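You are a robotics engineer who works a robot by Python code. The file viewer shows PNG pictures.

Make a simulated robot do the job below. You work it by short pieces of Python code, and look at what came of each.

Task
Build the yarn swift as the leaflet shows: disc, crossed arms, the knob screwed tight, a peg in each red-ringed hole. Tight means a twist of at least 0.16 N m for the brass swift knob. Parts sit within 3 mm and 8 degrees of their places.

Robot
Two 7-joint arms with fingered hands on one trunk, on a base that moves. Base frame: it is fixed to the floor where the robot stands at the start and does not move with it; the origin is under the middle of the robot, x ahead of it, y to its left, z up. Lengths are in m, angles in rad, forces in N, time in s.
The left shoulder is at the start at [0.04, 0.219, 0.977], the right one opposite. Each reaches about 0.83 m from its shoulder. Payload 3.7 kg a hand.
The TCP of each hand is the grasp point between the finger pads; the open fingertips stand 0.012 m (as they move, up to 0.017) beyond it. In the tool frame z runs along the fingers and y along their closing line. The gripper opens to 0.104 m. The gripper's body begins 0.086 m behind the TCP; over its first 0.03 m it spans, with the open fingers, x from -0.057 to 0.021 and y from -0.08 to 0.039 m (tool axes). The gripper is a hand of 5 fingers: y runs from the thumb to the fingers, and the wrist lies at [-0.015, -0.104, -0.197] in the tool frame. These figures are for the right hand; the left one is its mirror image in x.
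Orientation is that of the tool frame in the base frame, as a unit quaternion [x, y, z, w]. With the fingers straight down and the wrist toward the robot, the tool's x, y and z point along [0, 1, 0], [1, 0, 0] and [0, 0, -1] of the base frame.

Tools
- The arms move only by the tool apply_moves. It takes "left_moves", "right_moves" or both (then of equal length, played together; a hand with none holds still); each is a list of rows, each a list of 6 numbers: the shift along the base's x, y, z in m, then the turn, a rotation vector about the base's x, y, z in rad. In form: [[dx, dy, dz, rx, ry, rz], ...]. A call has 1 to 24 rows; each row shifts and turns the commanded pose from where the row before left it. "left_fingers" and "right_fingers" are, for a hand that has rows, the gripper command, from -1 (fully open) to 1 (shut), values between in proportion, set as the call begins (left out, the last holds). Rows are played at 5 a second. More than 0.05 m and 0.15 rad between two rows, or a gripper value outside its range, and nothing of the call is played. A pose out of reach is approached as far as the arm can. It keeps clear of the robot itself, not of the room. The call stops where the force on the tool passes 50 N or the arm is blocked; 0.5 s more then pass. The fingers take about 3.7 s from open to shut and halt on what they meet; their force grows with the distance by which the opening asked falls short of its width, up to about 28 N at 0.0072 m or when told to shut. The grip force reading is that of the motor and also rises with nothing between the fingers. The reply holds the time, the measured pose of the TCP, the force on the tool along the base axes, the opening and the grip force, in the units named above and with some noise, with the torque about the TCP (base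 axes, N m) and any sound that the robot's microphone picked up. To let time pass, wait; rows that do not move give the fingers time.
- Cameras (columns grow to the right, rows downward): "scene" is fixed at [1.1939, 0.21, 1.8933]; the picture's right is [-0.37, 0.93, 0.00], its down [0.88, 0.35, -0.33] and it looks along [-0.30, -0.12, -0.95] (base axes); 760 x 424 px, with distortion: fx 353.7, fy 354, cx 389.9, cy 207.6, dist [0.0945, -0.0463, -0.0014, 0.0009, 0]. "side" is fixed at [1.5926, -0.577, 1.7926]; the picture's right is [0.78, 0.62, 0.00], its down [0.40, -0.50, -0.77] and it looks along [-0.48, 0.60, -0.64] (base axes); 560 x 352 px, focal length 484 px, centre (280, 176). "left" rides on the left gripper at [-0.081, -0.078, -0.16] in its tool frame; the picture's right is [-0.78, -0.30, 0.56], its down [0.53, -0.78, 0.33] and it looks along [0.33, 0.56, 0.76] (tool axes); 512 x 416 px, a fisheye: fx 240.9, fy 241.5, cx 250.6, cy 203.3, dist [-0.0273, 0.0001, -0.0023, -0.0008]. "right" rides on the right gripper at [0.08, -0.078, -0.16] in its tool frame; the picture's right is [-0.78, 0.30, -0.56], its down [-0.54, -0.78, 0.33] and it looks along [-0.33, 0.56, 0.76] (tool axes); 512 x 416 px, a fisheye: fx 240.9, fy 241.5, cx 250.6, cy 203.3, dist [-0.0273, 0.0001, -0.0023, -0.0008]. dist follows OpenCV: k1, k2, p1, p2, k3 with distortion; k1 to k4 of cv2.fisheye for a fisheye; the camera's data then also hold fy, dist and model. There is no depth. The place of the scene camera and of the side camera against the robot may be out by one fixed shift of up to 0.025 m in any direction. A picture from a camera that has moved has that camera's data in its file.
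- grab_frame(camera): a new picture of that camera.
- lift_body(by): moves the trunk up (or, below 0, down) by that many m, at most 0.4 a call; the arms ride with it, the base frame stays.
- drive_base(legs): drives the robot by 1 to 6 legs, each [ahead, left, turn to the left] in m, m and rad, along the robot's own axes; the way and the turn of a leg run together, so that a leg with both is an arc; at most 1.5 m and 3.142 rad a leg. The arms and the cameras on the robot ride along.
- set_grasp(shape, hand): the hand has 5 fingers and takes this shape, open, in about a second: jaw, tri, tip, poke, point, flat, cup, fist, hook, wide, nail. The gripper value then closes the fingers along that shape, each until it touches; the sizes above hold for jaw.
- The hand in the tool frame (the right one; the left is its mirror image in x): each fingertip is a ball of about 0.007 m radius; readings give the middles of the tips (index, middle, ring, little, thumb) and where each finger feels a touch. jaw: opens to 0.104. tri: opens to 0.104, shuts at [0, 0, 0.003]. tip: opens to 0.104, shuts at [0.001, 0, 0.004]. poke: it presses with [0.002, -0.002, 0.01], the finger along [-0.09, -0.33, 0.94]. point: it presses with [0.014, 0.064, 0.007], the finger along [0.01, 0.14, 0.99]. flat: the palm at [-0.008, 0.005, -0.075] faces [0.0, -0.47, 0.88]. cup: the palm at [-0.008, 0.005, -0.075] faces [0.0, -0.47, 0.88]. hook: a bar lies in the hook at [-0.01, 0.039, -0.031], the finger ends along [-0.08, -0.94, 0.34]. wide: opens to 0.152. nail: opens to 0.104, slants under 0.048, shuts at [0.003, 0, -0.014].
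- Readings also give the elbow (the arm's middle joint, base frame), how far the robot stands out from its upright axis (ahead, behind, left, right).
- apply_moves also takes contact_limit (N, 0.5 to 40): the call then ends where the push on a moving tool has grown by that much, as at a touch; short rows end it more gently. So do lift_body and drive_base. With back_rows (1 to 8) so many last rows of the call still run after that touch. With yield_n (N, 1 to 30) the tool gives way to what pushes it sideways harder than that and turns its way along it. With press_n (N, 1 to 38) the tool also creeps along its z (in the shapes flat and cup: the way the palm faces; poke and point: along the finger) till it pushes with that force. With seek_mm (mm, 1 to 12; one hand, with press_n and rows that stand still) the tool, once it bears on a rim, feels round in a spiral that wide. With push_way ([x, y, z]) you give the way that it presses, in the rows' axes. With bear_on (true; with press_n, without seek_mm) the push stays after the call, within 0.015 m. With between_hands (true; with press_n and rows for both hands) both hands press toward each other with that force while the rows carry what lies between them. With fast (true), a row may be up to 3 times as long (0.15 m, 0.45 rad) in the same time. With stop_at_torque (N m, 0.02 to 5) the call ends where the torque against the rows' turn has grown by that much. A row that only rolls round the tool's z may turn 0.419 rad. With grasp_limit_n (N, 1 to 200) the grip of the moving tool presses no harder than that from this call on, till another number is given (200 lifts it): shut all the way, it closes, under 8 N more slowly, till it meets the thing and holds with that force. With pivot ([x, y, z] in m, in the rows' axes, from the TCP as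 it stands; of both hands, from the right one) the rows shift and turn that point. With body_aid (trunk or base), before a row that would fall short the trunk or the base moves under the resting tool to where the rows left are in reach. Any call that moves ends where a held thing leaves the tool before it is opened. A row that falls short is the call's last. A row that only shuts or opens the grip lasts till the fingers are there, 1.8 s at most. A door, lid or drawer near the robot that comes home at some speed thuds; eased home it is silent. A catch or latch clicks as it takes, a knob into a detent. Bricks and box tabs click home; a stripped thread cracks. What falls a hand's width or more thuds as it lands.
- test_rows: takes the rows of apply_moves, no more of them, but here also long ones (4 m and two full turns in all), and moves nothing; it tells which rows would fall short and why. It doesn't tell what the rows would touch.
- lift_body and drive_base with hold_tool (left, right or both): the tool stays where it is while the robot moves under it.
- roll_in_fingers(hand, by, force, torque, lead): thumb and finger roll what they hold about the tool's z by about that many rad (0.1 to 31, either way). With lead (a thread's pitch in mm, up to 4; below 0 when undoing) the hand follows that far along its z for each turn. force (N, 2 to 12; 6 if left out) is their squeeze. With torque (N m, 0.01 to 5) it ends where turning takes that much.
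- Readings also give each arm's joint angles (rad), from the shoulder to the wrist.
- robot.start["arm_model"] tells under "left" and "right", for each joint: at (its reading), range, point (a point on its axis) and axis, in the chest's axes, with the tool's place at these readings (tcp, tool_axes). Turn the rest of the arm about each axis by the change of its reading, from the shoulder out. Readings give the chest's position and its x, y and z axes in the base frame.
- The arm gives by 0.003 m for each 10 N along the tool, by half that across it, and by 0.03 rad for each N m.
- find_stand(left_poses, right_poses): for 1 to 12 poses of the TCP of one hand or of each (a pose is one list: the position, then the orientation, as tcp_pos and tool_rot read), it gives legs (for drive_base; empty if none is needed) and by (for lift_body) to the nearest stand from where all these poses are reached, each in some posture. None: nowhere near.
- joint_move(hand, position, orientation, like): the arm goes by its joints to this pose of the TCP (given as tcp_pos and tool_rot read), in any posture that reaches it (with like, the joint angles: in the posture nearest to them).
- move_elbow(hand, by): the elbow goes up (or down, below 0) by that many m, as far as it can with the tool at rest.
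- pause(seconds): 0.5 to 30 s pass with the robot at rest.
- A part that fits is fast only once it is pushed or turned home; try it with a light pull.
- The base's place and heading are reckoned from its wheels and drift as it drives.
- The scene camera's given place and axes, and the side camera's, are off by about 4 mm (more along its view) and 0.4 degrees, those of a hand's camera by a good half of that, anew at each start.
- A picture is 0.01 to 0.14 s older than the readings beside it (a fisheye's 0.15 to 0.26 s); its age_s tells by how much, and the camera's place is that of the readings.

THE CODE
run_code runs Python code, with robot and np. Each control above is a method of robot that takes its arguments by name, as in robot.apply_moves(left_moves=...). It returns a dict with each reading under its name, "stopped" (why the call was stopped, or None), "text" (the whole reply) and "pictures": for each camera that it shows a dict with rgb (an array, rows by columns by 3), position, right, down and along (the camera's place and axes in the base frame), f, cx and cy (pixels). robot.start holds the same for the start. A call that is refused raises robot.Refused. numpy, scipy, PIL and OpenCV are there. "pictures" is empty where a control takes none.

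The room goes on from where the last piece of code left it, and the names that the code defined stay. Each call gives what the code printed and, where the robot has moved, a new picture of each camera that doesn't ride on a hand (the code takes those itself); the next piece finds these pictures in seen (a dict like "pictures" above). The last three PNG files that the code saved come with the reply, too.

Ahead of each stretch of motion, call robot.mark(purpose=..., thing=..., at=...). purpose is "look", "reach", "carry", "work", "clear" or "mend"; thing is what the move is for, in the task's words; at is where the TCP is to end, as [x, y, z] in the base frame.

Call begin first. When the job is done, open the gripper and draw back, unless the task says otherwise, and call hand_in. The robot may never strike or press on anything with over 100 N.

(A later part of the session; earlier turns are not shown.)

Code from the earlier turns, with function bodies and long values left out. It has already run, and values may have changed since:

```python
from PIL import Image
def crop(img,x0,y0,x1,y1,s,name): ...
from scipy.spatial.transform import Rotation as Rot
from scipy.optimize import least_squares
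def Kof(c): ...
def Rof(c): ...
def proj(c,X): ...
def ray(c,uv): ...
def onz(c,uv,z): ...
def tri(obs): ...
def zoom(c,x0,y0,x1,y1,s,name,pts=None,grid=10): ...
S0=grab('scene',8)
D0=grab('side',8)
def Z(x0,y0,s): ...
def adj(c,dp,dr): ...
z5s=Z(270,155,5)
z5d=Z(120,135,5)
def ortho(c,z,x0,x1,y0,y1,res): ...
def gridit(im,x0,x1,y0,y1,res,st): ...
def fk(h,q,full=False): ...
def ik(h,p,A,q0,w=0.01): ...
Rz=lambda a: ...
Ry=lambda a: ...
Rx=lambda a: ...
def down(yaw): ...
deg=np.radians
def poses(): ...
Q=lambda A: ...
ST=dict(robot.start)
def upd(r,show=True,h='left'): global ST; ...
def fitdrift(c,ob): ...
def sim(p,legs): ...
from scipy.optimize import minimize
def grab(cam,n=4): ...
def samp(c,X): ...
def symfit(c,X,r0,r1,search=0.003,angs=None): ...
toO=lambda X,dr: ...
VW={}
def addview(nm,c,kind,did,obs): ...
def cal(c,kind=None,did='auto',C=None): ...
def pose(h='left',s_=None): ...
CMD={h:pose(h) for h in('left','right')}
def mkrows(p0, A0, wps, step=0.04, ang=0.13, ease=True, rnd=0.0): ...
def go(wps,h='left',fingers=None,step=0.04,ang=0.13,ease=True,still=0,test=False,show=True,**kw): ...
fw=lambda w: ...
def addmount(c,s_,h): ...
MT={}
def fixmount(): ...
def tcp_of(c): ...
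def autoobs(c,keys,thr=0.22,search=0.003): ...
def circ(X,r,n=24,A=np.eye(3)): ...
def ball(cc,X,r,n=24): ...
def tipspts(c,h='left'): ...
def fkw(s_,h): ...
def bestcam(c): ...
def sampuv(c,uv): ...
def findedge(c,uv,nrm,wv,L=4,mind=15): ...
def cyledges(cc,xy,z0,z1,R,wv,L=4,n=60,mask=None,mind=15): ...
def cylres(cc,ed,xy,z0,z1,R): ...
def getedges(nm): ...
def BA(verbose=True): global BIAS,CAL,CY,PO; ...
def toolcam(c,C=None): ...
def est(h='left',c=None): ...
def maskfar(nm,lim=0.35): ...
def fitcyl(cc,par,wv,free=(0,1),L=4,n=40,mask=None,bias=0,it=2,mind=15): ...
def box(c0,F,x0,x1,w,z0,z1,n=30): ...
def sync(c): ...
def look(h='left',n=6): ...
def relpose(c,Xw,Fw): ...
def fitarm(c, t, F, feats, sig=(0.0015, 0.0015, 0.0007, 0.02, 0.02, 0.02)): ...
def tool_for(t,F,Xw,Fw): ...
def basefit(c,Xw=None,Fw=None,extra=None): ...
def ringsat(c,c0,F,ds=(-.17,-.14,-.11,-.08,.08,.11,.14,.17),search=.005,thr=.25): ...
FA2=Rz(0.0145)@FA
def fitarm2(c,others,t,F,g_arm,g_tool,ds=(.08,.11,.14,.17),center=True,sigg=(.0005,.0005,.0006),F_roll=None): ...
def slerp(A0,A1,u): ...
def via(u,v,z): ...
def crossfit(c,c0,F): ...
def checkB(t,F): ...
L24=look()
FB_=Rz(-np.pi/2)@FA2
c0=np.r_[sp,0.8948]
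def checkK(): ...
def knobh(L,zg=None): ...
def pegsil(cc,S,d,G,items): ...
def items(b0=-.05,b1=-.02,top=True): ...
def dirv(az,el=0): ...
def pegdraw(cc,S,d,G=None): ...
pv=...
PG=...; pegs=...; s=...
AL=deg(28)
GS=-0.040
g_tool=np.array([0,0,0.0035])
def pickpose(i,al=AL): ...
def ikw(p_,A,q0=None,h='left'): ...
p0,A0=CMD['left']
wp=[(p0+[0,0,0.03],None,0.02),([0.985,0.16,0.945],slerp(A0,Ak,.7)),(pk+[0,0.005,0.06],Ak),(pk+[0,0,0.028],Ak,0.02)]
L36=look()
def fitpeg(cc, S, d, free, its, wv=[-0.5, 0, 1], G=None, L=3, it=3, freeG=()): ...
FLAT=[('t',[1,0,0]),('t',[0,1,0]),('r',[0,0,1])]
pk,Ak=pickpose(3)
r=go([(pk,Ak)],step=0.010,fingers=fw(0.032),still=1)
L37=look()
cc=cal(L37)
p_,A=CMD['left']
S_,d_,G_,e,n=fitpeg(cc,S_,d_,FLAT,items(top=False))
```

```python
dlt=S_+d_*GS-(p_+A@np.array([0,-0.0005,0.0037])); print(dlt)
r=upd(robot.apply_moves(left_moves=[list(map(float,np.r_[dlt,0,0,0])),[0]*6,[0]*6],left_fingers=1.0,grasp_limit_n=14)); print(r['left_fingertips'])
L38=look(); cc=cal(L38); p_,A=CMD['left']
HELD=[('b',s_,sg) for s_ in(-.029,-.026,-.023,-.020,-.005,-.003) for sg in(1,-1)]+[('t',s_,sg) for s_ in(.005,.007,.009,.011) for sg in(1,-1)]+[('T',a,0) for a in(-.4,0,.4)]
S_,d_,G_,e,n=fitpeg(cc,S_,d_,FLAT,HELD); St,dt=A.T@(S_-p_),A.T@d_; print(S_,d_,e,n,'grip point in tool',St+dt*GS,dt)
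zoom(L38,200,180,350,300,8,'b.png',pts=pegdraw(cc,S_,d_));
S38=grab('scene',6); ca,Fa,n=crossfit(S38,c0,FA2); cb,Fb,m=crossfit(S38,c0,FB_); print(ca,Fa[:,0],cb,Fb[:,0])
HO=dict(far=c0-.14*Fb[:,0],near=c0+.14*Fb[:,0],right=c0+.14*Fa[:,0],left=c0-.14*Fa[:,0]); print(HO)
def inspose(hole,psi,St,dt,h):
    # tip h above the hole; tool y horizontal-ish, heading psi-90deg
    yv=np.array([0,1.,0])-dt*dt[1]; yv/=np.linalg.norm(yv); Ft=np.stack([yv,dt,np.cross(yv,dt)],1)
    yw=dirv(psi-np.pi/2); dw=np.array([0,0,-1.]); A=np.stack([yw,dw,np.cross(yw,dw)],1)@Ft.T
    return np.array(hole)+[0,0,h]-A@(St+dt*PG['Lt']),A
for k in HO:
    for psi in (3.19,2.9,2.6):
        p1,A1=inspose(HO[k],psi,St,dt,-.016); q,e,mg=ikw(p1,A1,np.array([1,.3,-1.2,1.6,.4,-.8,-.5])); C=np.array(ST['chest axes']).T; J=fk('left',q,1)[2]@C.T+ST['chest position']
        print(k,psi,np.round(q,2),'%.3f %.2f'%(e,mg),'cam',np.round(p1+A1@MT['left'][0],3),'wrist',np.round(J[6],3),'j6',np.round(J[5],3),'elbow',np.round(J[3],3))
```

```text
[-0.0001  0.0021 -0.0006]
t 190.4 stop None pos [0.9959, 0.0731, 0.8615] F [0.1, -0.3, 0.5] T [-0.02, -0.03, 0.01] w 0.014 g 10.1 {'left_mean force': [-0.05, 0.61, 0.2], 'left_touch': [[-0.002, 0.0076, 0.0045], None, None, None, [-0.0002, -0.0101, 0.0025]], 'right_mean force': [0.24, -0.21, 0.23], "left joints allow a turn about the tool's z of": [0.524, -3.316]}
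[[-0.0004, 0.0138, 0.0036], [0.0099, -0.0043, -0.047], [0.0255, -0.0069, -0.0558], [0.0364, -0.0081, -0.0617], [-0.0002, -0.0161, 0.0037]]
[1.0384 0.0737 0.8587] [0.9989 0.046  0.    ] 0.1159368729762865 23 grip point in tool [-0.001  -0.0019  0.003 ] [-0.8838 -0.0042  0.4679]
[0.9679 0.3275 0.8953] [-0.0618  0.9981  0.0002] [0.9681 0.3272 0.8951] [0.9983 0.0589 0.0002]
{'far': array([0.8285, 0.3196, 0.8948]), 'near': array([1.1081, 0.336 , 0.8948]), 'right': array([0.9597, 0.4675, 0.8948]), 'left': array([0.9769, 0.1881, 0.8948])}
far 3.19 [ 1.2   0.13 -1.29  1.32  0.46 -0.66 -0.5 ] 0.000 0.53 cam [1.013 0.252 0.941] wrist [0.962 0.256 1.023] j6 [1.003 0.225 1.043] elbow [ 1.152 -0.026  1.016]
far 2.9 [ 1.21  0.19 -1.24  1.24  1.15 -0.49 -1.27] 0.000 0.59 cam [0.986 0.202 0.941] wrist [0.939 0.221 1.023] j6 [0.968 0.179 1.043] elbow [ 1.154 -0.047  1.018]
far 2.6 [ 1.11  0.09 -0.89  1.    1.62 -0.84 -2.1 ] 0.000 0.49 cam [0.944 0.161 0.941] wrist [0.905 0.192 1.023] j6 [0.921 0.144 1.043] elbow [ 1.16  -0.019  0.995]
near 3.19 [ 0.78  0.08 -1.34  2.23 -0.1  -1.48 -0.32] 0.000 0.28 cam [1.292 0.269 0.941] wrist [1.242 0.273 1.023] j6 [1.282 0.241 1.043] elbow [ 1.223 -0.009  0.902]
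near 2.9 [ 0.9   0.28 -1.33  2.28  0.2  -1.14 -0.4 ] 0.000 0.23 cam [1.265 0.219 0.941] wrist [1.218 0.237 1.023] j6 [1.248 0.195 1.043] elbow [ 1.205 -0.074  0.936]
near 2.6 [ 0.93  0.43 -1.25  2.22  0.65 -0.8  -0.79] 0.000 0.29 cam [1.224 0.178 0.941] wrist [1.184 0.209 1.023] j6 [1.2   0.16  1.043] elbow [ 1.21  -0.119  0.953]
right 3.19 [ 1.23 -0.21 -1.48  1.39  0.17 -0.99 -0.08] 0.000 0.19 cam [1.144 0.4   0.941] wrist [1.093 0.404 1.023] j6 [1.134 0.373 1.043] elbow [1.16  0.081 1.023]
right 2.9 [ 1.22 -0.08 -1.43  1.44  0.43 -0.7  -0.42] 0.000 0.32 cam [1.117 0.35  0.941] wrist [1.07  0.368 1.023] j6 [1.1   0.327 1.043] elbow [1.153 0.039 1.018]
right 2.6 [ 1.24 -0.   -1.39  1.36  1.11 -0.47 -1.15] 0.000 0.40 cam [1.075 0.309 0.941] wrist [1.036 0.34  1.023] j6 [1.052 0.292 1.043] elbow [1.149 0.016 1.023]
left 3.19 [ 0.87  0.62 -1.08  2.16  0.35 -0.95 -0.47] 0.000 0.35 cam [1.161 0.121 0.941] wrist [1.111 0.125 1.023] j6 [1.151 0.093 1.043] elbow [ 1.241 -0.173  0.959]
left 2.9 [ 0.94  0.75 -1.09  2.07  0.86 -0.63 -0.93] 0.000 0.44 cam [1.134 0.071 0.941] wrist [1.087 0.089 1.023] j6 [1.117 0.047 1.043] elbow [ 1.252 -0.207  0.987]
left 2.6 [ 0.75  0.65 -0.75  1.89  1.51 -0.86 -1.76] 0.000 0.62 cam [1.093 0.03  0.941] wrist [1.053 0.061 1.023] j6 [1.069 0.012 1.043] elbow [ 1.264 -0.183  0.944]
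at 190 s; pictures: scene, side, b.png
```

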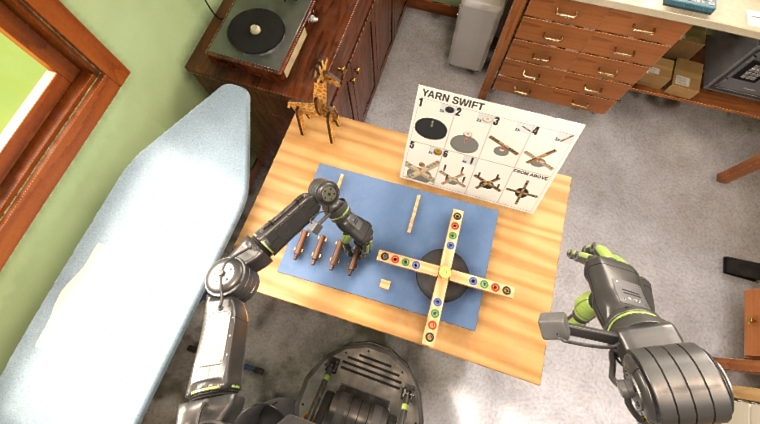

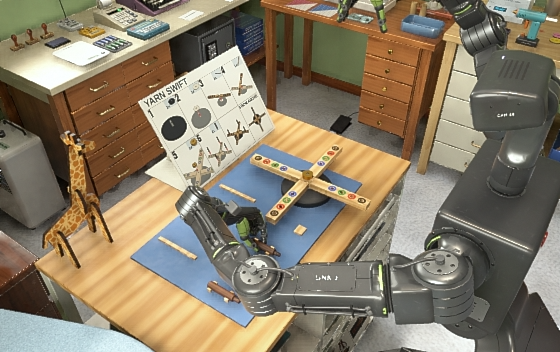

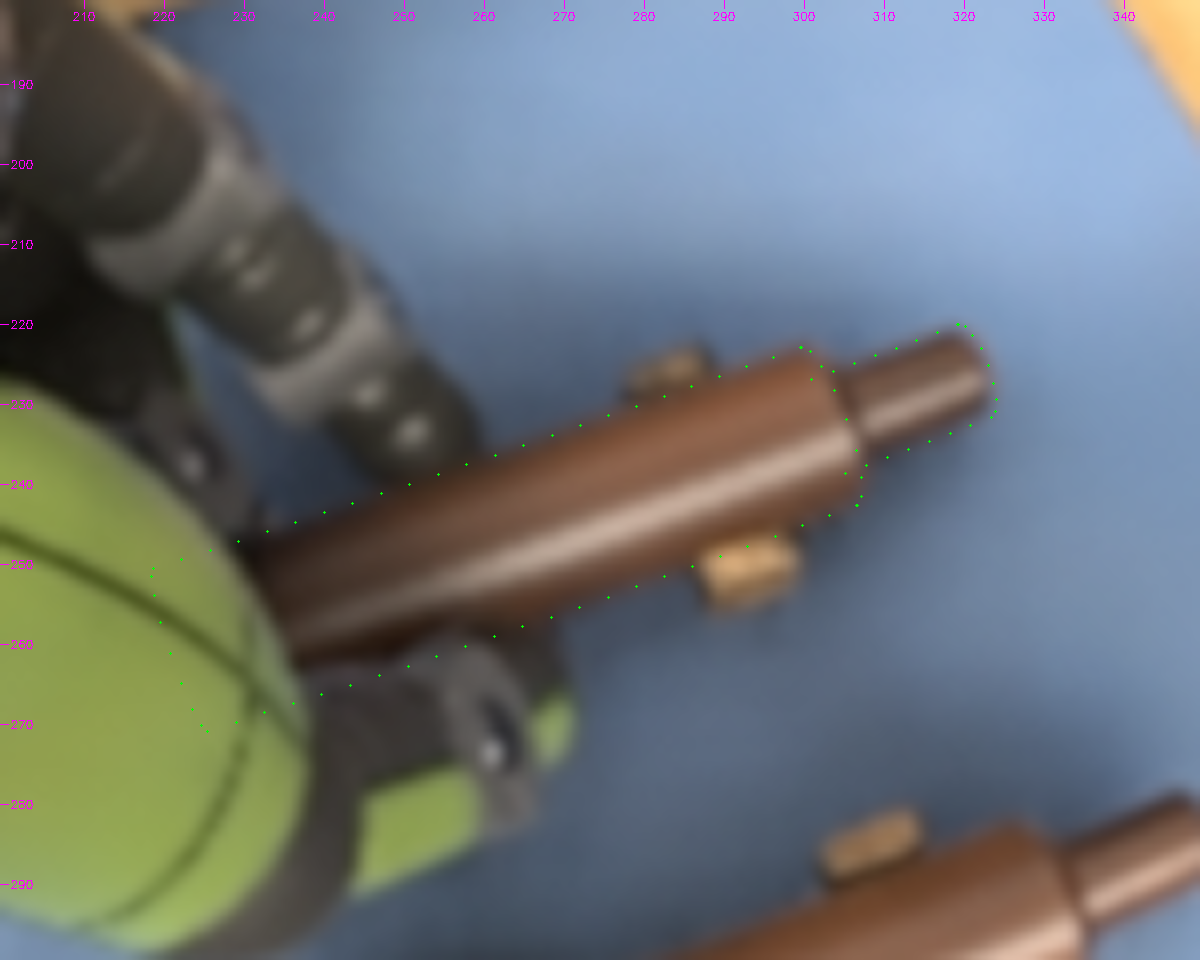

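```python
ph,Ah=inspose(HO['far'],3.19,St,dt,0.02)
robot.mark(purpose='carry',thing='peg',at=list(map(float,ph-[0,0,.036])))
p0,A0=CMD['left']
r=go([(p0+[0,0,0.003],None,0.003),(p0+[0,0,0.02],None,0.012),(p0+[-0.015,0.02,0.075],slerp(A0,Ah,.15),0.03)],still=1); print(r['left_fingertips'])
L39=look(); R39=bestcam(grab('right',6)); S39=grab('scene',6); D39=grab('side',6); p_,A=CMD['left']
def showpeg(cs,S,d,name):
    ims=[]
    for c in cs:
        cc=cal(c); u,v=proj(cc,S-d*.015)[0]; w=60 if c['cam']=='left' else 20; H_,W_=c['rgb'].shape[:2]; u=int(np.clip(u,w,W_-w)); v=int(np.clip(v,w,H_-w))
        ims.append(zoom(c,u-w,v-w,u+w,v+w,300//w,None,pts=pegdraw(cc,S,d)))
    Image.fromarray(np.vstack([np.hstack(ims[:2]),np.hstack(ims[2:])])).save(name)
showpeg([L39,R39,S39,D39],p_+A@St,A@dt,'a.png')
```

```text
t 191.7 stop stopped in row 5 (left hand): the held thing left the tool; the commanded pose is now the measured one pos [0.9871, 0.0866, 0.9122] F [-0.4, -1.1, 0.5] T [-0.02, -0.01, 0.0] w 0.0001 g 0.0 {"left joints allow a turn about the tool's z of": [0.698, -3.491], 'stopped in row 5 (left hand)': 'the held thing left the tool; the commanded pose is now the measured one'}
[[-0.0003, 0.0048, 0.0039], [0.0099, -0.0043, -0.047], [0.0232, -0.0071, -0.0561], [0.036, -0.008, -0.0618], [0.0, -0.0092, 0.0026]]
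at 192 s; pictures: scene, side, a.png
```

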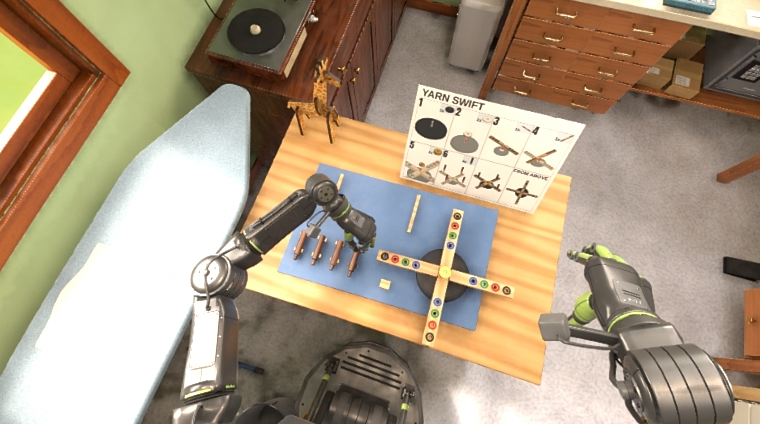

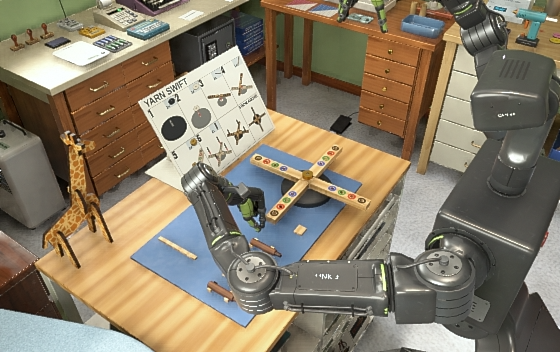

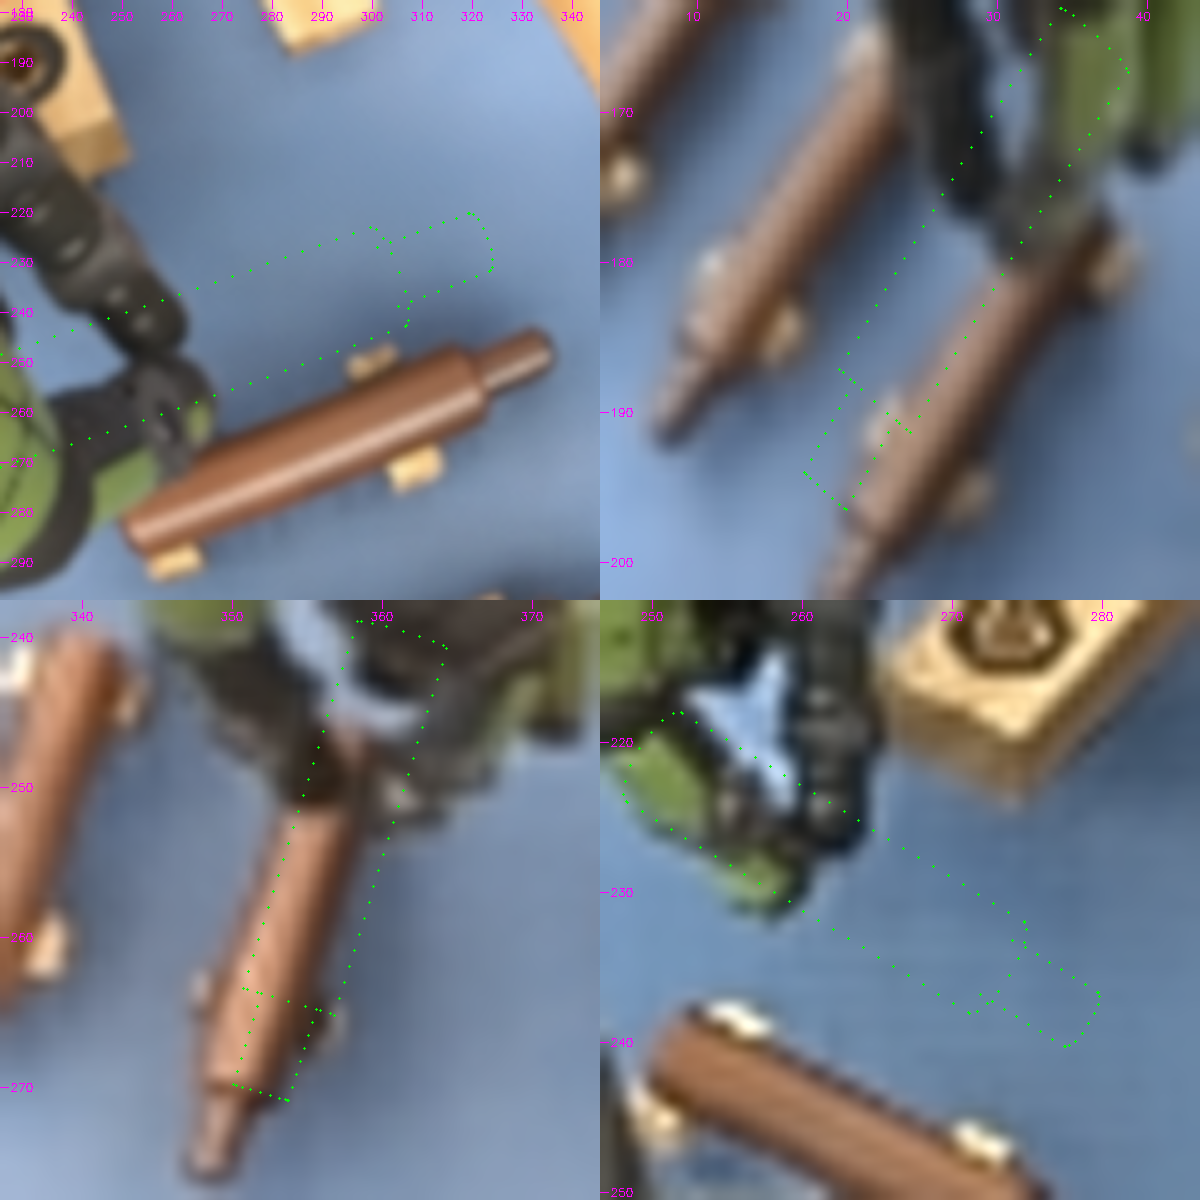

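```python
cc=cal(L39); pegs[:,2]=0.8582; pegs[:,3]=0.049
S_,d_,G_,e,n=fitpeg(cc,pegs[3,:3]+dirv(.049)*.004,dirv(.049),FLAT,items(b0=-.045,top=False),L=5); print(S_,d_,e,n)
pegs[3,:2]=S_[:2]; pegs[3,3]=np.arctan2(d_[1],d_[0])
def pickpose(i,al=AL):
    d=dirv(pegs[i,3]); A=down(pegs[i,3]+np.pi/2)@Ry(-al); return pegs[i,:3]+d*GS+[0,0,-0.001]-A@np.array([0,-0.0008,0.0036]),A
pk,Ak=pickpose(3); print(pk)
robot.mark(purpose='mend',thing='peg',at=list(map(float,pk)))
r=go([(pk+[0,0,0.028],Ak,0.006),(pk+[0,0,0.001],Ak,0.008)],fingers=fw(0.032),still=1); print(r['left_fingertips'])
L40=look(); cc=cal(L40); p_,A=CMD['left']
S_,d_,G_,e,n=fitpeg(cc,S_,d_,FLAT,items(top=False)); print(S_,d_,e,n,'grip point in tool',A.T@(S_+d_*GS-p_),A.T@d_)
dlt=S_+d_*GS+[0,0,-0.001]-(p_+A@np.array([0,-0.0008,0.0036])); print(dlt)
assert np.linalg.norm(dlt)<.004
r=upd(robot.apply_moves(left_moves=[list(map(float,np.r_[dlt,0,0,0]))]))
r=upd(robot.apply_moves(left_moves=[[0]*6]*2,left_fingers=1.0,grasp_limit_n=5)); print(r['left_fingertips'])
L41=look(); cc=cal(L41); p_,A=CMD['left']
S_,d_,G_,e,n=fitpeg(cc,S_,d_,FLAT,HELD); St,dt=A.T@(S_-p_),A.T@d_; print(S_,d_,e,n,'grip point in tool',St+dt*GS,dt)
zoom(L41,200,180,350,300,8,'b.png',pts=pegdraw(cc,S_,d_));
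```

```text
[1.0416 0.0773 0.8582] [0.999 0.044 0.   ] 0.08874600708154912 29
[0.9999 0.0763 0.8604]
t 194.0 stop None pos [0.9997, 0.0761, 0.8613] F [-0.1, -0.5, 0.2] T [-0.01, -0.02, 0.03] w 0.0305 g 0.1 {"left joints allow a turn about the tool's z of": [0.524, -3.316]}
   err [-0.2 -0.2 -0.1] [ 0.003 -0.     0.002]
[[-0.0003, 0.023, 0.0044], [0.0088, -0.0036, -0.047], [0.0238, -0.0073, -0.0544], [0.036, -0.008, -0.0618], [0.0003, -0.0241, 0.0023]]
[1.0409 0.0746 0.8582] [0.9987 0.0504 0.    ] 0.16462719917353916 29 grip point in tool [ 0.0004 -0.003   0.0036] [-0.883   0.0047  0.4694]
[-0.0002 -0.0023 -0.0012]
t 194.7 stop None pos [0.999, 0.0737, 0.8609] F [-0.7, 0.3, 1.0] T [0.0, -0.01, -0.02] w 0.0306 g 0.0 {"left joints allow a turn about the tool's z of": [0.524, -3.316]}
t 196.2 stop None pos [0.9993, 0.074, 0.8608] F [-0.1, 0.9, -0.4] T [0.01, -0.02, 0.02] w 0.0102 g 4.9 {'left_mean force': [-0.4, 0.57, 0.31], 'left_touch': [[-0.0008, 0.0077, 0.0051], None, None, None, [0.0002, -0.0087, 0.0031]], 'right_mean force': [0.06, -0.07, -0.07], "left joints allow a turn about the tool's z of": [0.524, -3.316]}
[[0.0, 0.0127, 0.0055], [0.0091, -0.0027, -0.0519], [0.0241, -0.0073, -0.0602], [0.0364, -0.0084, -0.0664], [-0.0006, -0.0145, 0.0029]]
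[1.0414 0.0754 0.8582] [0.9989 0.0464 0.    ] 0.11577021348533834 23 grip point in tool [-0.0006 -0.001   0.0032] [-0.8837 -0.0006  0.4681]
at 196 s; pictures: scene, side, b.png
```

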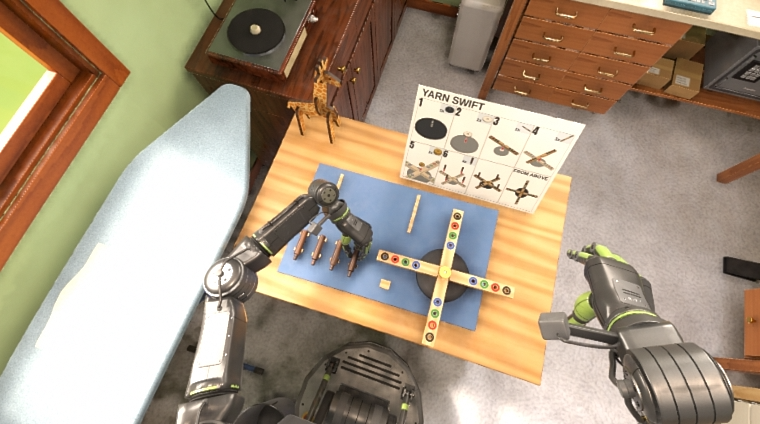

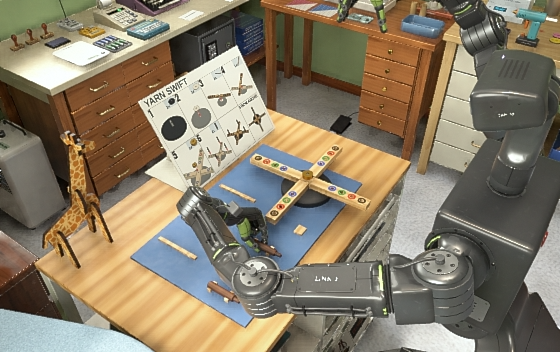

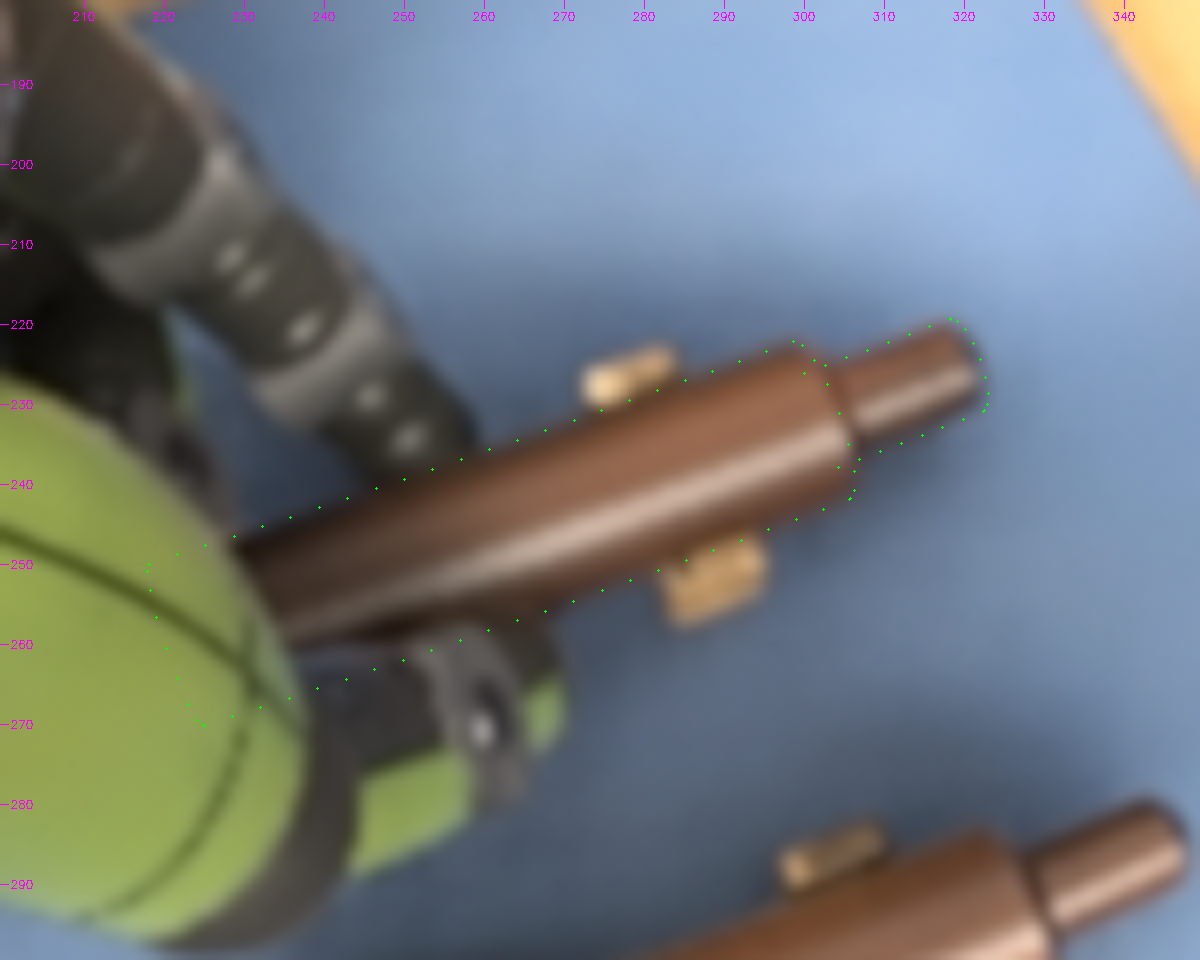

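```python
ph,Ah=inspose(HO['far'],3.19,St,dt,0.02)
robot.mark(purpose='carry',thing='peg',at=list(map(float,ph-[0,0,.036])))
p0,A0=CMD['left']
r=go([(p0+[0,0,0.003],None,0.003),(p0+[0,0,0.035],None,0.008)],ease=False,still=1); print(r['left_fingertips'])
L42=look(); R42=bestcam(grab('right',6)); S42=grab('scene',6); D42=grab('side',6); p_,A=CMD['left']
showpeg([L42,R42,S42,D42],p_+A@St,A@dt,'a.png')
```

```text
t 197.6 stop None pos [0.9999, 0.0743, 0.8964] F [0.3, -0.5, 0.1] T [0.0, -0.02, 0.01] w 0.0096 g 5.1 {'left_touch': [[-0.0015, 0.0081, 0.0044], None, None, None, [0.0005, -0.0102, 0.0033]], "left joints allow a turn about the tool's z of": [0.524, -3.316]}
   err [ 0.5 -0.1  0.6] [-0.001  0.    -0.003]
[[0.0011, 0.0122, 0.0049], [0.0076, -0.0031, -0.0571], [0.0255, -0.0061, -0.0639], [0.0366, -0.0058, -0.0693], [0.0001, -0.0166, 0.0027]]
at 198 s; pictures: scene, side, a.png
```

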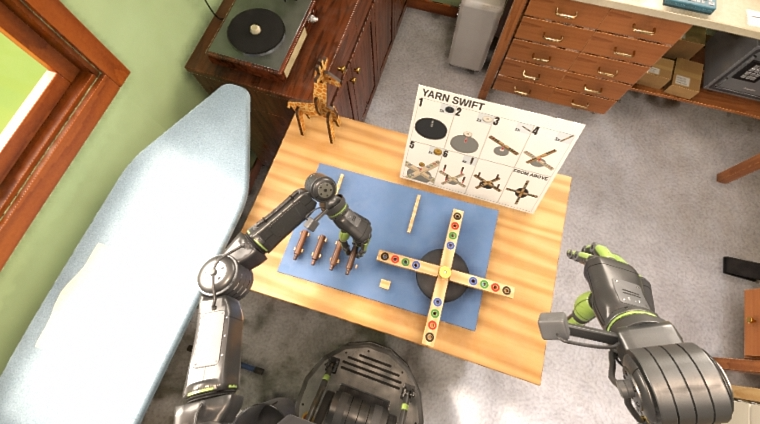

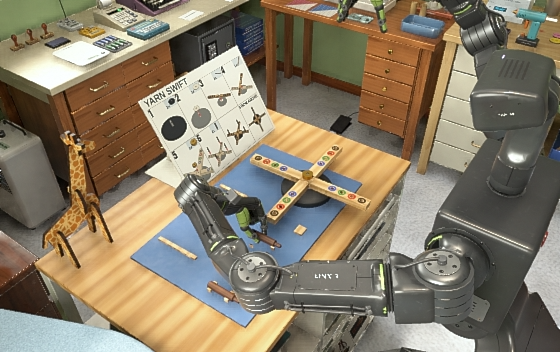

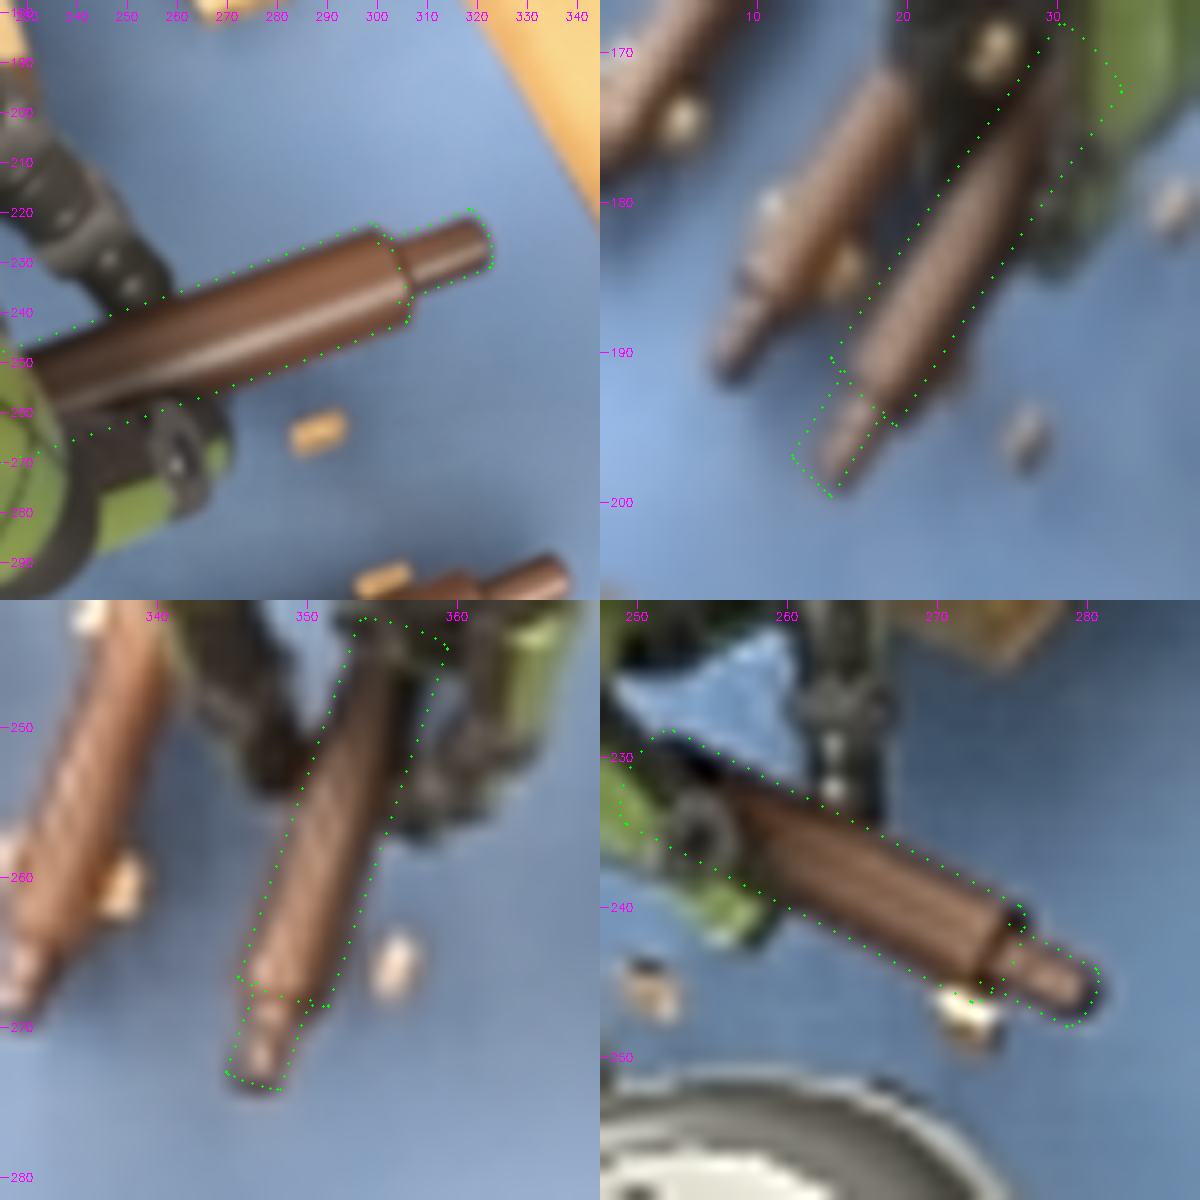

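```python
cc=cal(L42); S_,d_,G_,e,n=fitpeg(cc,p_+A@St,A@dt,FLAT,HELD); print('before',St+dt*GS,dt); St,dt=A.T@(S_-p_),A.T@d_; print('now',St+dt*GS,dt,e,n)
PLACED=[]
def envdist(X):
    o={'mat':X[2]-0.857}
    for nm,F in(('A',Fa),('B',Fb)):
        q=np.abs(F.T@(X-(c0-[0,0,.009])))-[.19,.015,.009]; o[nm]=np.linalg.norm(np.maximum(q,0))+min(q.max(),0)
    def cyl(c,r,z): return np.hypot(max(np.linalg.norm(X[:2]-c[:2])-r,0),max(X[2]-z,0))
    o['knob']=cyl(c0,.016,.911); o['plate']=cyl(c0,.075,.873)
    for k in PLACED: o['peg '+k]=cyl(HO[k],.009,.967)
    k=min(o,key=o.get); return o[k],k
def clearance(wps,held=True,step=.04,ang=.13,w=.012):
    p_,A=CMD['left']; rows,_,_=mkrows(p_,A,wps,step,ang); q=np.array(ST['left_joint angles']); best={}; C=np.array(ST['chest axes']).T; mm=9
    for j,r_ in enumerate(rows):
        p_=p_+r_[:3]; A=Rot.from_rotvec(r_[3:]).as_matrix()@A; q,e,mg=ikw(p_,A,q); J=fk('left',q,1)[2]@C.T+ST['chest position']; mm=min(mm,mg)
        pts=dict(cam=(p_+A@(MT['left'][0]-.013*MT['left'][1][:,2]),.022),index=(p_+A@[0,w/2+.007,.004],.008),knuckle=(p_+A@[0,w/4+.028,-.04],.011),thumb=(p_+A@[0,-w/2-.007,.003],.009),thumb2=(p_+A@[-.005,-.035-w/4,-.05],.018),palm=(p_+A@[0.015,0,-.09],.045),wrist=(J[6],.045),j6=(J[5],.05),fore=((J[5]+J[3])/2,.045),elbow=(J[3],.06))
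        if held: pts.update(tip=(p_+A@(St+dt*.012),.005),top=(p_+A@(St-dt*.065),.01))
        for k,(X,rad) in pts.items():
            d,nm=envdist(X)
            if k not in best or d-rad<best[k][0]: best[k]=(round(float(d-rad),3),nm,j)
    print(len(rows),'margin %.2f'%mm,best)
ph,Ah=inspose(HO['far'],3.19,St,dt,0.02); p0,A0=CMD['left']
wp=[(p0+[-0.02,0.015,0.05],slerp(A0,Ah,.15)),([0.90,0.19,0.985],slerp(A0,Ah,.6)),(ph+[0.005,-0.015,0.012],slerp(A0,Ah,.97)),(ph,Ah,.015)]
clearance(wp); go(wp,test=True)
```

```text
before [-0.0006 -0.001   0.0032] [-0.8837 -0.0006  0.4681]
now [-0.0005 -0.0018  0.0032] [-0.8837  0.0011  0.4681] 0.16113822808962736 23
15 margin 0.41 {'cam': (0.069, 'A', 14), 'index': (0.041, 'mat', 0), 'knuckle': (0.048, 'A', 0), 'thumb': (0.04, 'mat', 0), 'thumb2': (0.082, 'mat', 0), 'palm': (0.067, 'A', 0), 'wrist': (0.113, 'knob', 14), 'j6': (0.135, 'A', 14), 'fore': (0.143, 'A', 14), 'elbow': (0.125, 'mat', 14), 'tip': (0.02, 'B', 14), 'top': (0.041, 'mat', 0)}
15 every row is in reach
left fingertips at the last pose, as now bent (base frame): [[0.826, 0.334, 0.97], [0.878, 0.321, 1.006], [0.876, 0.318, 1.025], [0.875, 0.318, 1.038], [0.829, 0.306, 0.971]]
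at 198 s; pictures: scene, side
```

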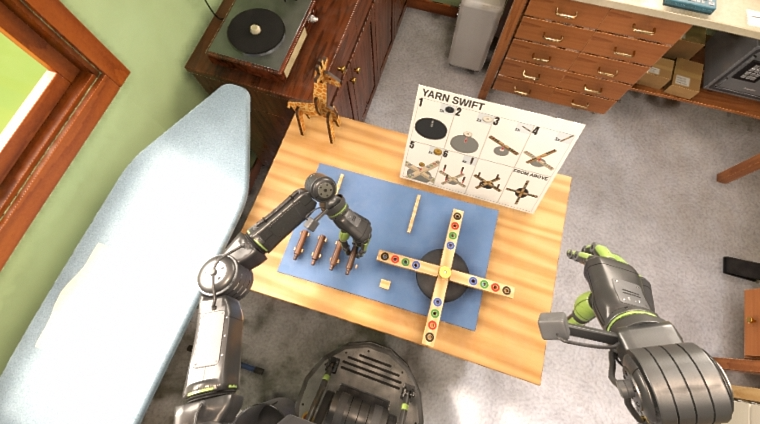

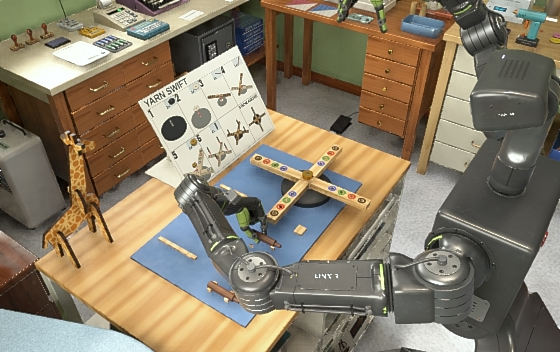

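```python
r=go(wp,still=2); print(r['left_fingertips'],r['left_joint angles'])
L43=look(); R43=bestcam(grab('right',6)); S43=grab('scene',6); D43=grab('side',6); p_,A=CMD['left']
showpeg([L43,R43,S43,D43],p_+A@St,A@dt,'a.png')
RINGS=lambda:[c0+F[:,0]*d for F in(Fa,Fb) for d in(-.17,-.14,-.11,-.08,.08,.11,.14,.17)]
zoom(L43,0,0,512,416,2,'b.png',grid=20,pts=proj(cal(L43),RINGS()));
```

```text
t 201.1 stop None pos [0.8326, 0.322, 0.9724] F [0.3, 0.6, -0.1] T [0.01, -0.01, 0.02] w 0.0096 g 5.0 {'left_mean force': [-0.08, -0.13, -0.19], 'left_touch': [[-0.0015, 0.0089, 0.004], None, None, None, [0.0014, -0.0104, 0.0027]], 'right_mean force': [-0.17, -0.13, 0.41], "left joints allow a turn about the tool's z of": [1.571, -1.222]}
   err [ 1.6  0.5 -1.3] [-0.001 -0.006 -0.002]
[[-0.001, 0.0115, 0.0051], [0.0076, -0.0031, -0.0571], [0.0255, -0.0061, -0.0639], [0.0366, -0.0058, -0.0693], [0.0001, -0.0166, 0.0027]] [1.405, 0.157, -1.466, 1.354, 0.559, -0.656, -0.335]
at 201 s; pictures: scene, side, a.png, b.png
```

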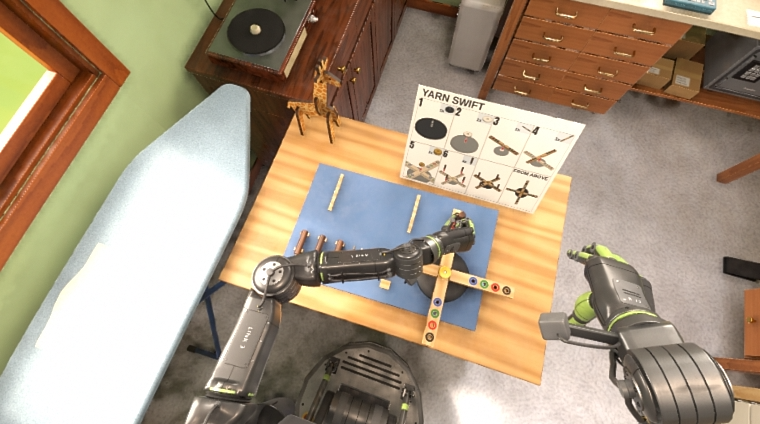

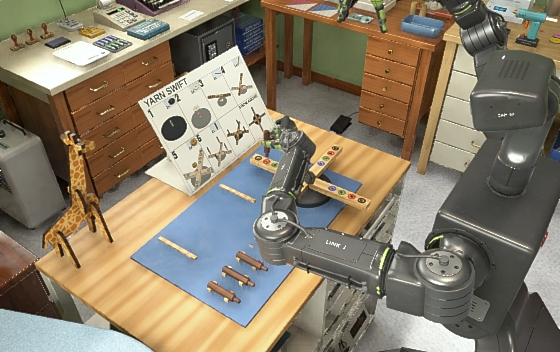

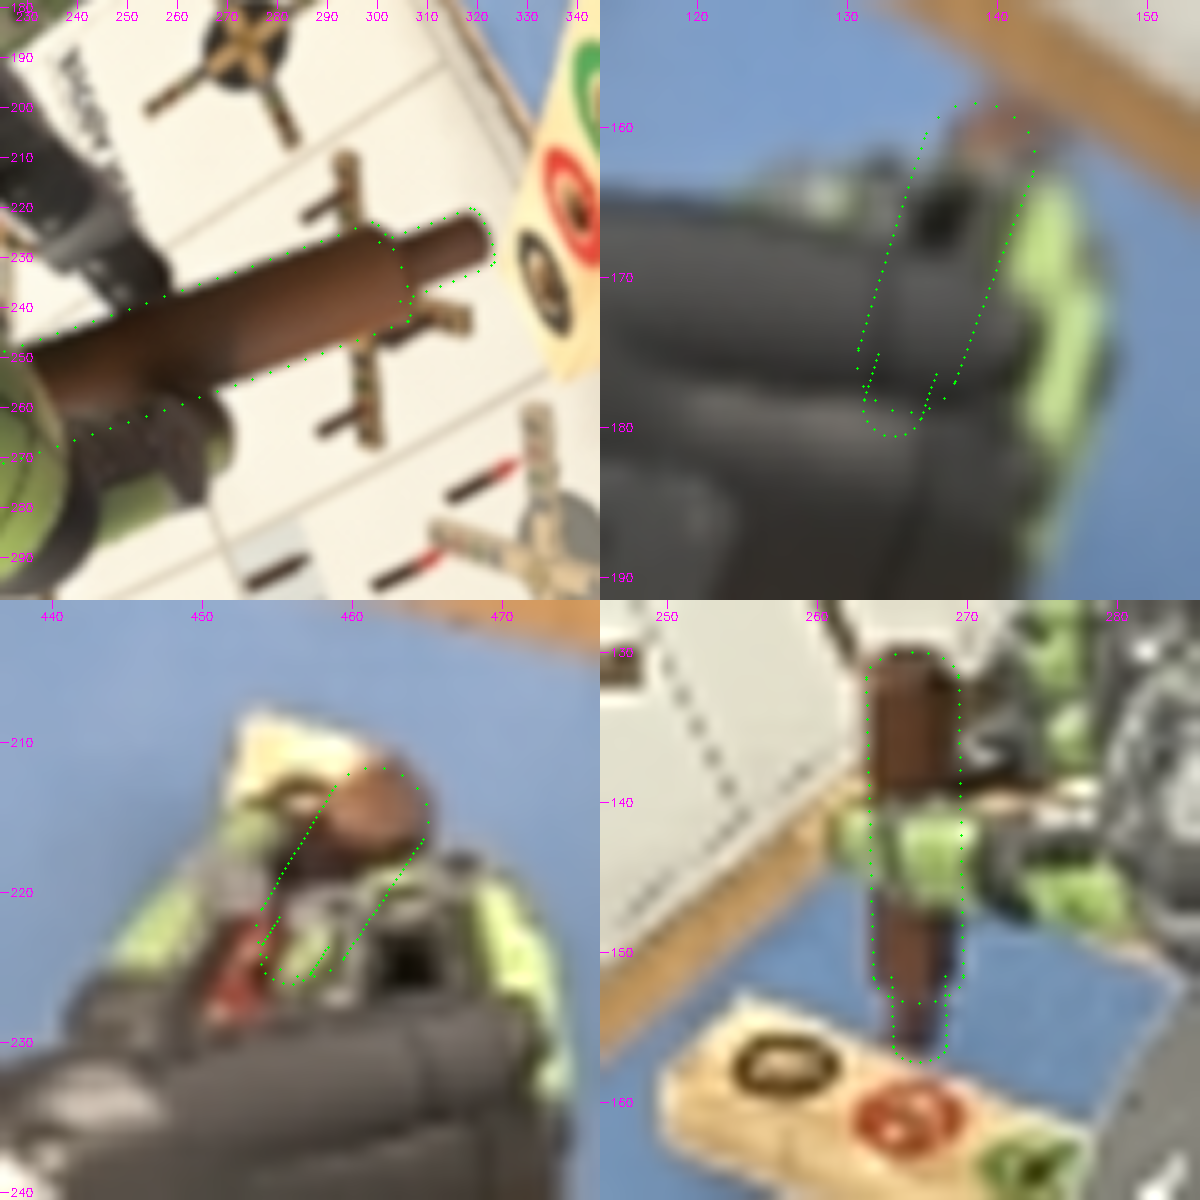

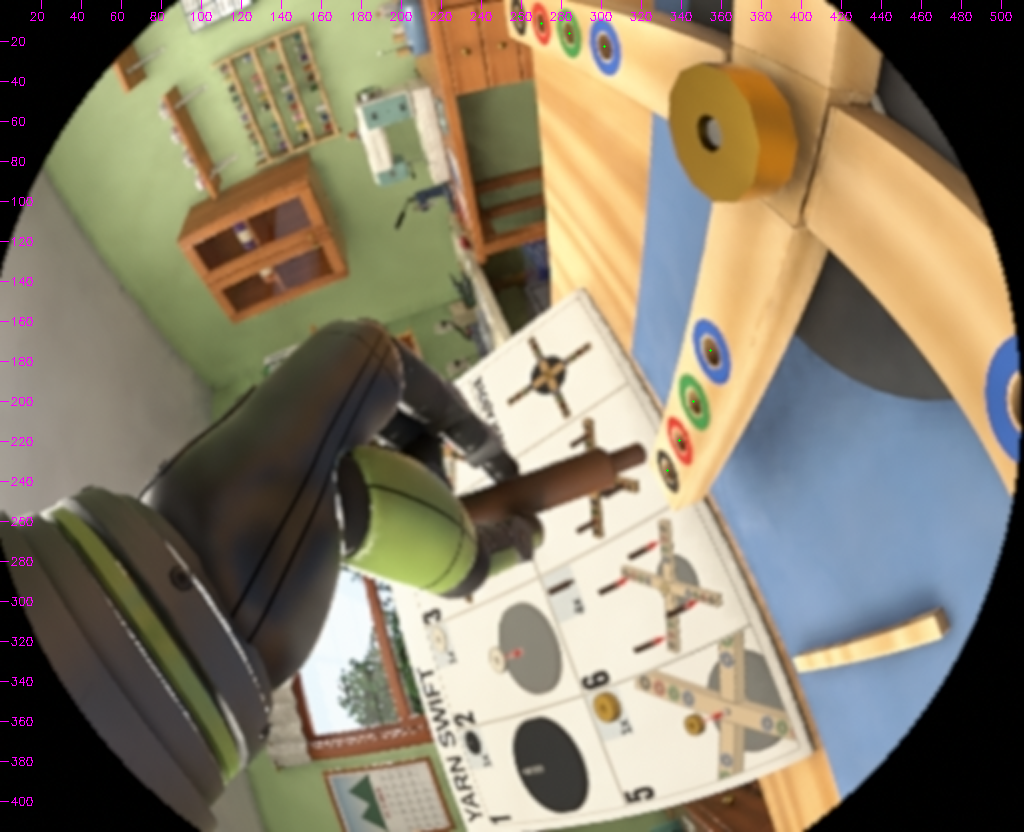

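```python
def ringfit(cc,X,search=3):
    # radial symmetry, searched in the picture so that grazing views work
    rs=np.linspace(.0075,.0135,7); a=np.linspace(0,2*np.pi,48,endpoint=False); off=np.stack([np.outer(rs,np.cos(a)),np.outer(rs,np.sin(a)),np.zeros((7,48))],-1).reshape(-1,3)
    u0=proj(cc,X)[0]; U=proj(cc,X+off)
    def cost(d):
        v=sampuv(cc,U+d).reshape(7,48,3); tot=v.reshape(-1,3).var(0).sum()+1e-6
        return ((v[:,:24]-v[:,24:])**2).sum(2).mean()/2/tot*.8+.2*v.var(1).sum()/7/tot
    g=np.arange(-search,search+.1,.75); b=min((cost(np.array([i,j])),i,j) for i in g for j in g)
    s=minimize(cost,np.array(b[1:]),method='Nelder-Mead',options=dict(xatol=.01,fatol=1e-5,initial_simplex=np.array(b[1:])+np.array([[0,0],[.3,0],[0,.3]])))
    v=sampuv(cc,U+s.x); return u0+s.x,s.fun if v.var(0).sum()>400 else 9
def localize(c,thr=.15,verbose=True):
    cc=cal(c); obs=[]; H_,W_=c['rgb'].shape[:2]
    for j,F in enumerate((Fa,Fb)):
        for d in(-.17,-.14,-.11,-.08,.08,.11,.14,.17):
            X=c0+F[:,0]*d; U=proj(cc,circ(X,.0135,8))
            if U.min()<1 or U[:,0].max()>W_-2 or U[:,1].max()>H_-2 or (c['cam'] in('left','right') and np.linalg.norm(U-[250.6,203.3],axis=1).max()>255): continue
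            uv,cs=ringfit(cc,X)
            if cs<thr: obs.append((j,d,uv,cs))
    hand=c['cam'] in('left','right')
    def f(v):
        k=adj(cc,v[:3],v[3:6]); X=np.array([c0+Rz(v[6]+(v[7] if j else 0))@(Fa,Fb)[j][:,0]*d for j,d,uv,cs in obs])
        return np.r_[(proj(k,X)-np.array([o[2] for o in obs])).ravel()/.2,v[:3]/.001,v[3:6]/(.0015 if hand else .0002),v[6]/.01,v[7]/.002]
    s=least_squares(f,np.zeros(8),x_scale=1e-3,loss='soft_l1'); v=s.x
    if verbose: print(c['cam'],'rings',len(obs),'rms %.2f'%(np.sqrt((s.fun[:-8]**2).mean())*.2),np.round(v*1e3,1))
    Fa_,Fb_=Rz(v[6])@Fa,Rz(v[6]+v[7])@Fb
    return adj(cc,v[:3],v[3:6]),adj(c,v[:3],v[3:6]),dict(far=c0-.14*Fb_[:,0],near=c0+.14*Fb_[:,0],right=c0+.14*Fa_[:,0],left=c0-.14*Fa_[:,0])
def pegcheck(key,L,its=None,wv=[.2,.6,.2],name='a.png',side=None):
    cc,craw,ho=localize(L); p_,A=tcp_of(craw); nv=np.cross([0,1,0],dt)
    S_,d_,G_,e,n=fitpeg(cc,p_+A@St,A@dt,[('t',A[:,1]),('r',A@nv)],its or HELD[:-3],wv=wv,freeG=('Rb','Rt') if its is None else ('Rb',),L=2.5)
    T0=p_+A@(St+dt*PG['Lt']); T1=S_+d_*PG['Lt']
    print('tip-hole by grip pose',np.round((T0-ho[key])*1e3,2),'refit',np.round((T1-ho[key])*1e3,2),'axis',d_,'e %.2f n %d'%(e,n),'R %.1f %.1f'%(G_['Rb']*1e3,G_['Rt']*1e3))
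    u,v=proj(cc,T1)[0].astype(int); im=zoom(L,u-50,v-35,u+30,v+35,9,None,pts=np.r_[pegdraw(cc,S_,d_),proj(cc,circ(ho[key],.005)),proj(cc,circ(ho[key],.012))])
    if side is not None:
        cs_,_,h2=localize(side); u,v=proj(cs_,S_)[0].astype(int); im=np.hstack([im,zoom(side,u-17,v-20,u+18,v+15,18,None,pts=np.r_[pegdraw(cs_,S_-ho[key]+h2[key],d_),proj(cs_,circ(h2[key],.012))])])
    Image.fromarray(im).save(name)
    return T0-ho[key],T1-ho[key],d_
e0,e1,d_=pegcheck('far',L43,side=D43)
cs_,_,h2=localize(D43); S_=h2['far']+e1-d_*PG['Lt']
its=[('b',s_,sg) for s_ in(-.016,-.012,-.008,-.004) for sg in(1,-1)]+[('t',s_,sg) for s_ in(.009,.011,.013) for sg in(1,-1)]
S2,d2,G_,e,n=fitpeg(cs_,S_,d_,[('t',cs_['right'])],its,freeG=('Rb','Rt'),L=1.5); print('side says',(S2-S_)*1e3,e,n)
```

```text
left rings 5 rms 0.09 [-0.1  0.9 -0.1 -0.8  0.5 -0.1  1.1 -0. ]
tip-hole by grip pose [ 1.73  1.02 18.76] refit [ 1.72  1.21 18.76] axis [ 0.0039  0.     -1.    ] e 0.03 n 18 R 8.4 4.5
side rings 5 rms 0.07 [ 0.1  0.3 -0.   0.  -0.  -0.   0.9  0.4]
side rings 5 rms 0.07 [ 0.1  0.3 -0.   0.  -0.  -0.   0.9  0.4]
side says [-0.8051 -0.5964 -0.0035] 0.02840827561755353 14
at 201 s; pictures: a.png
```

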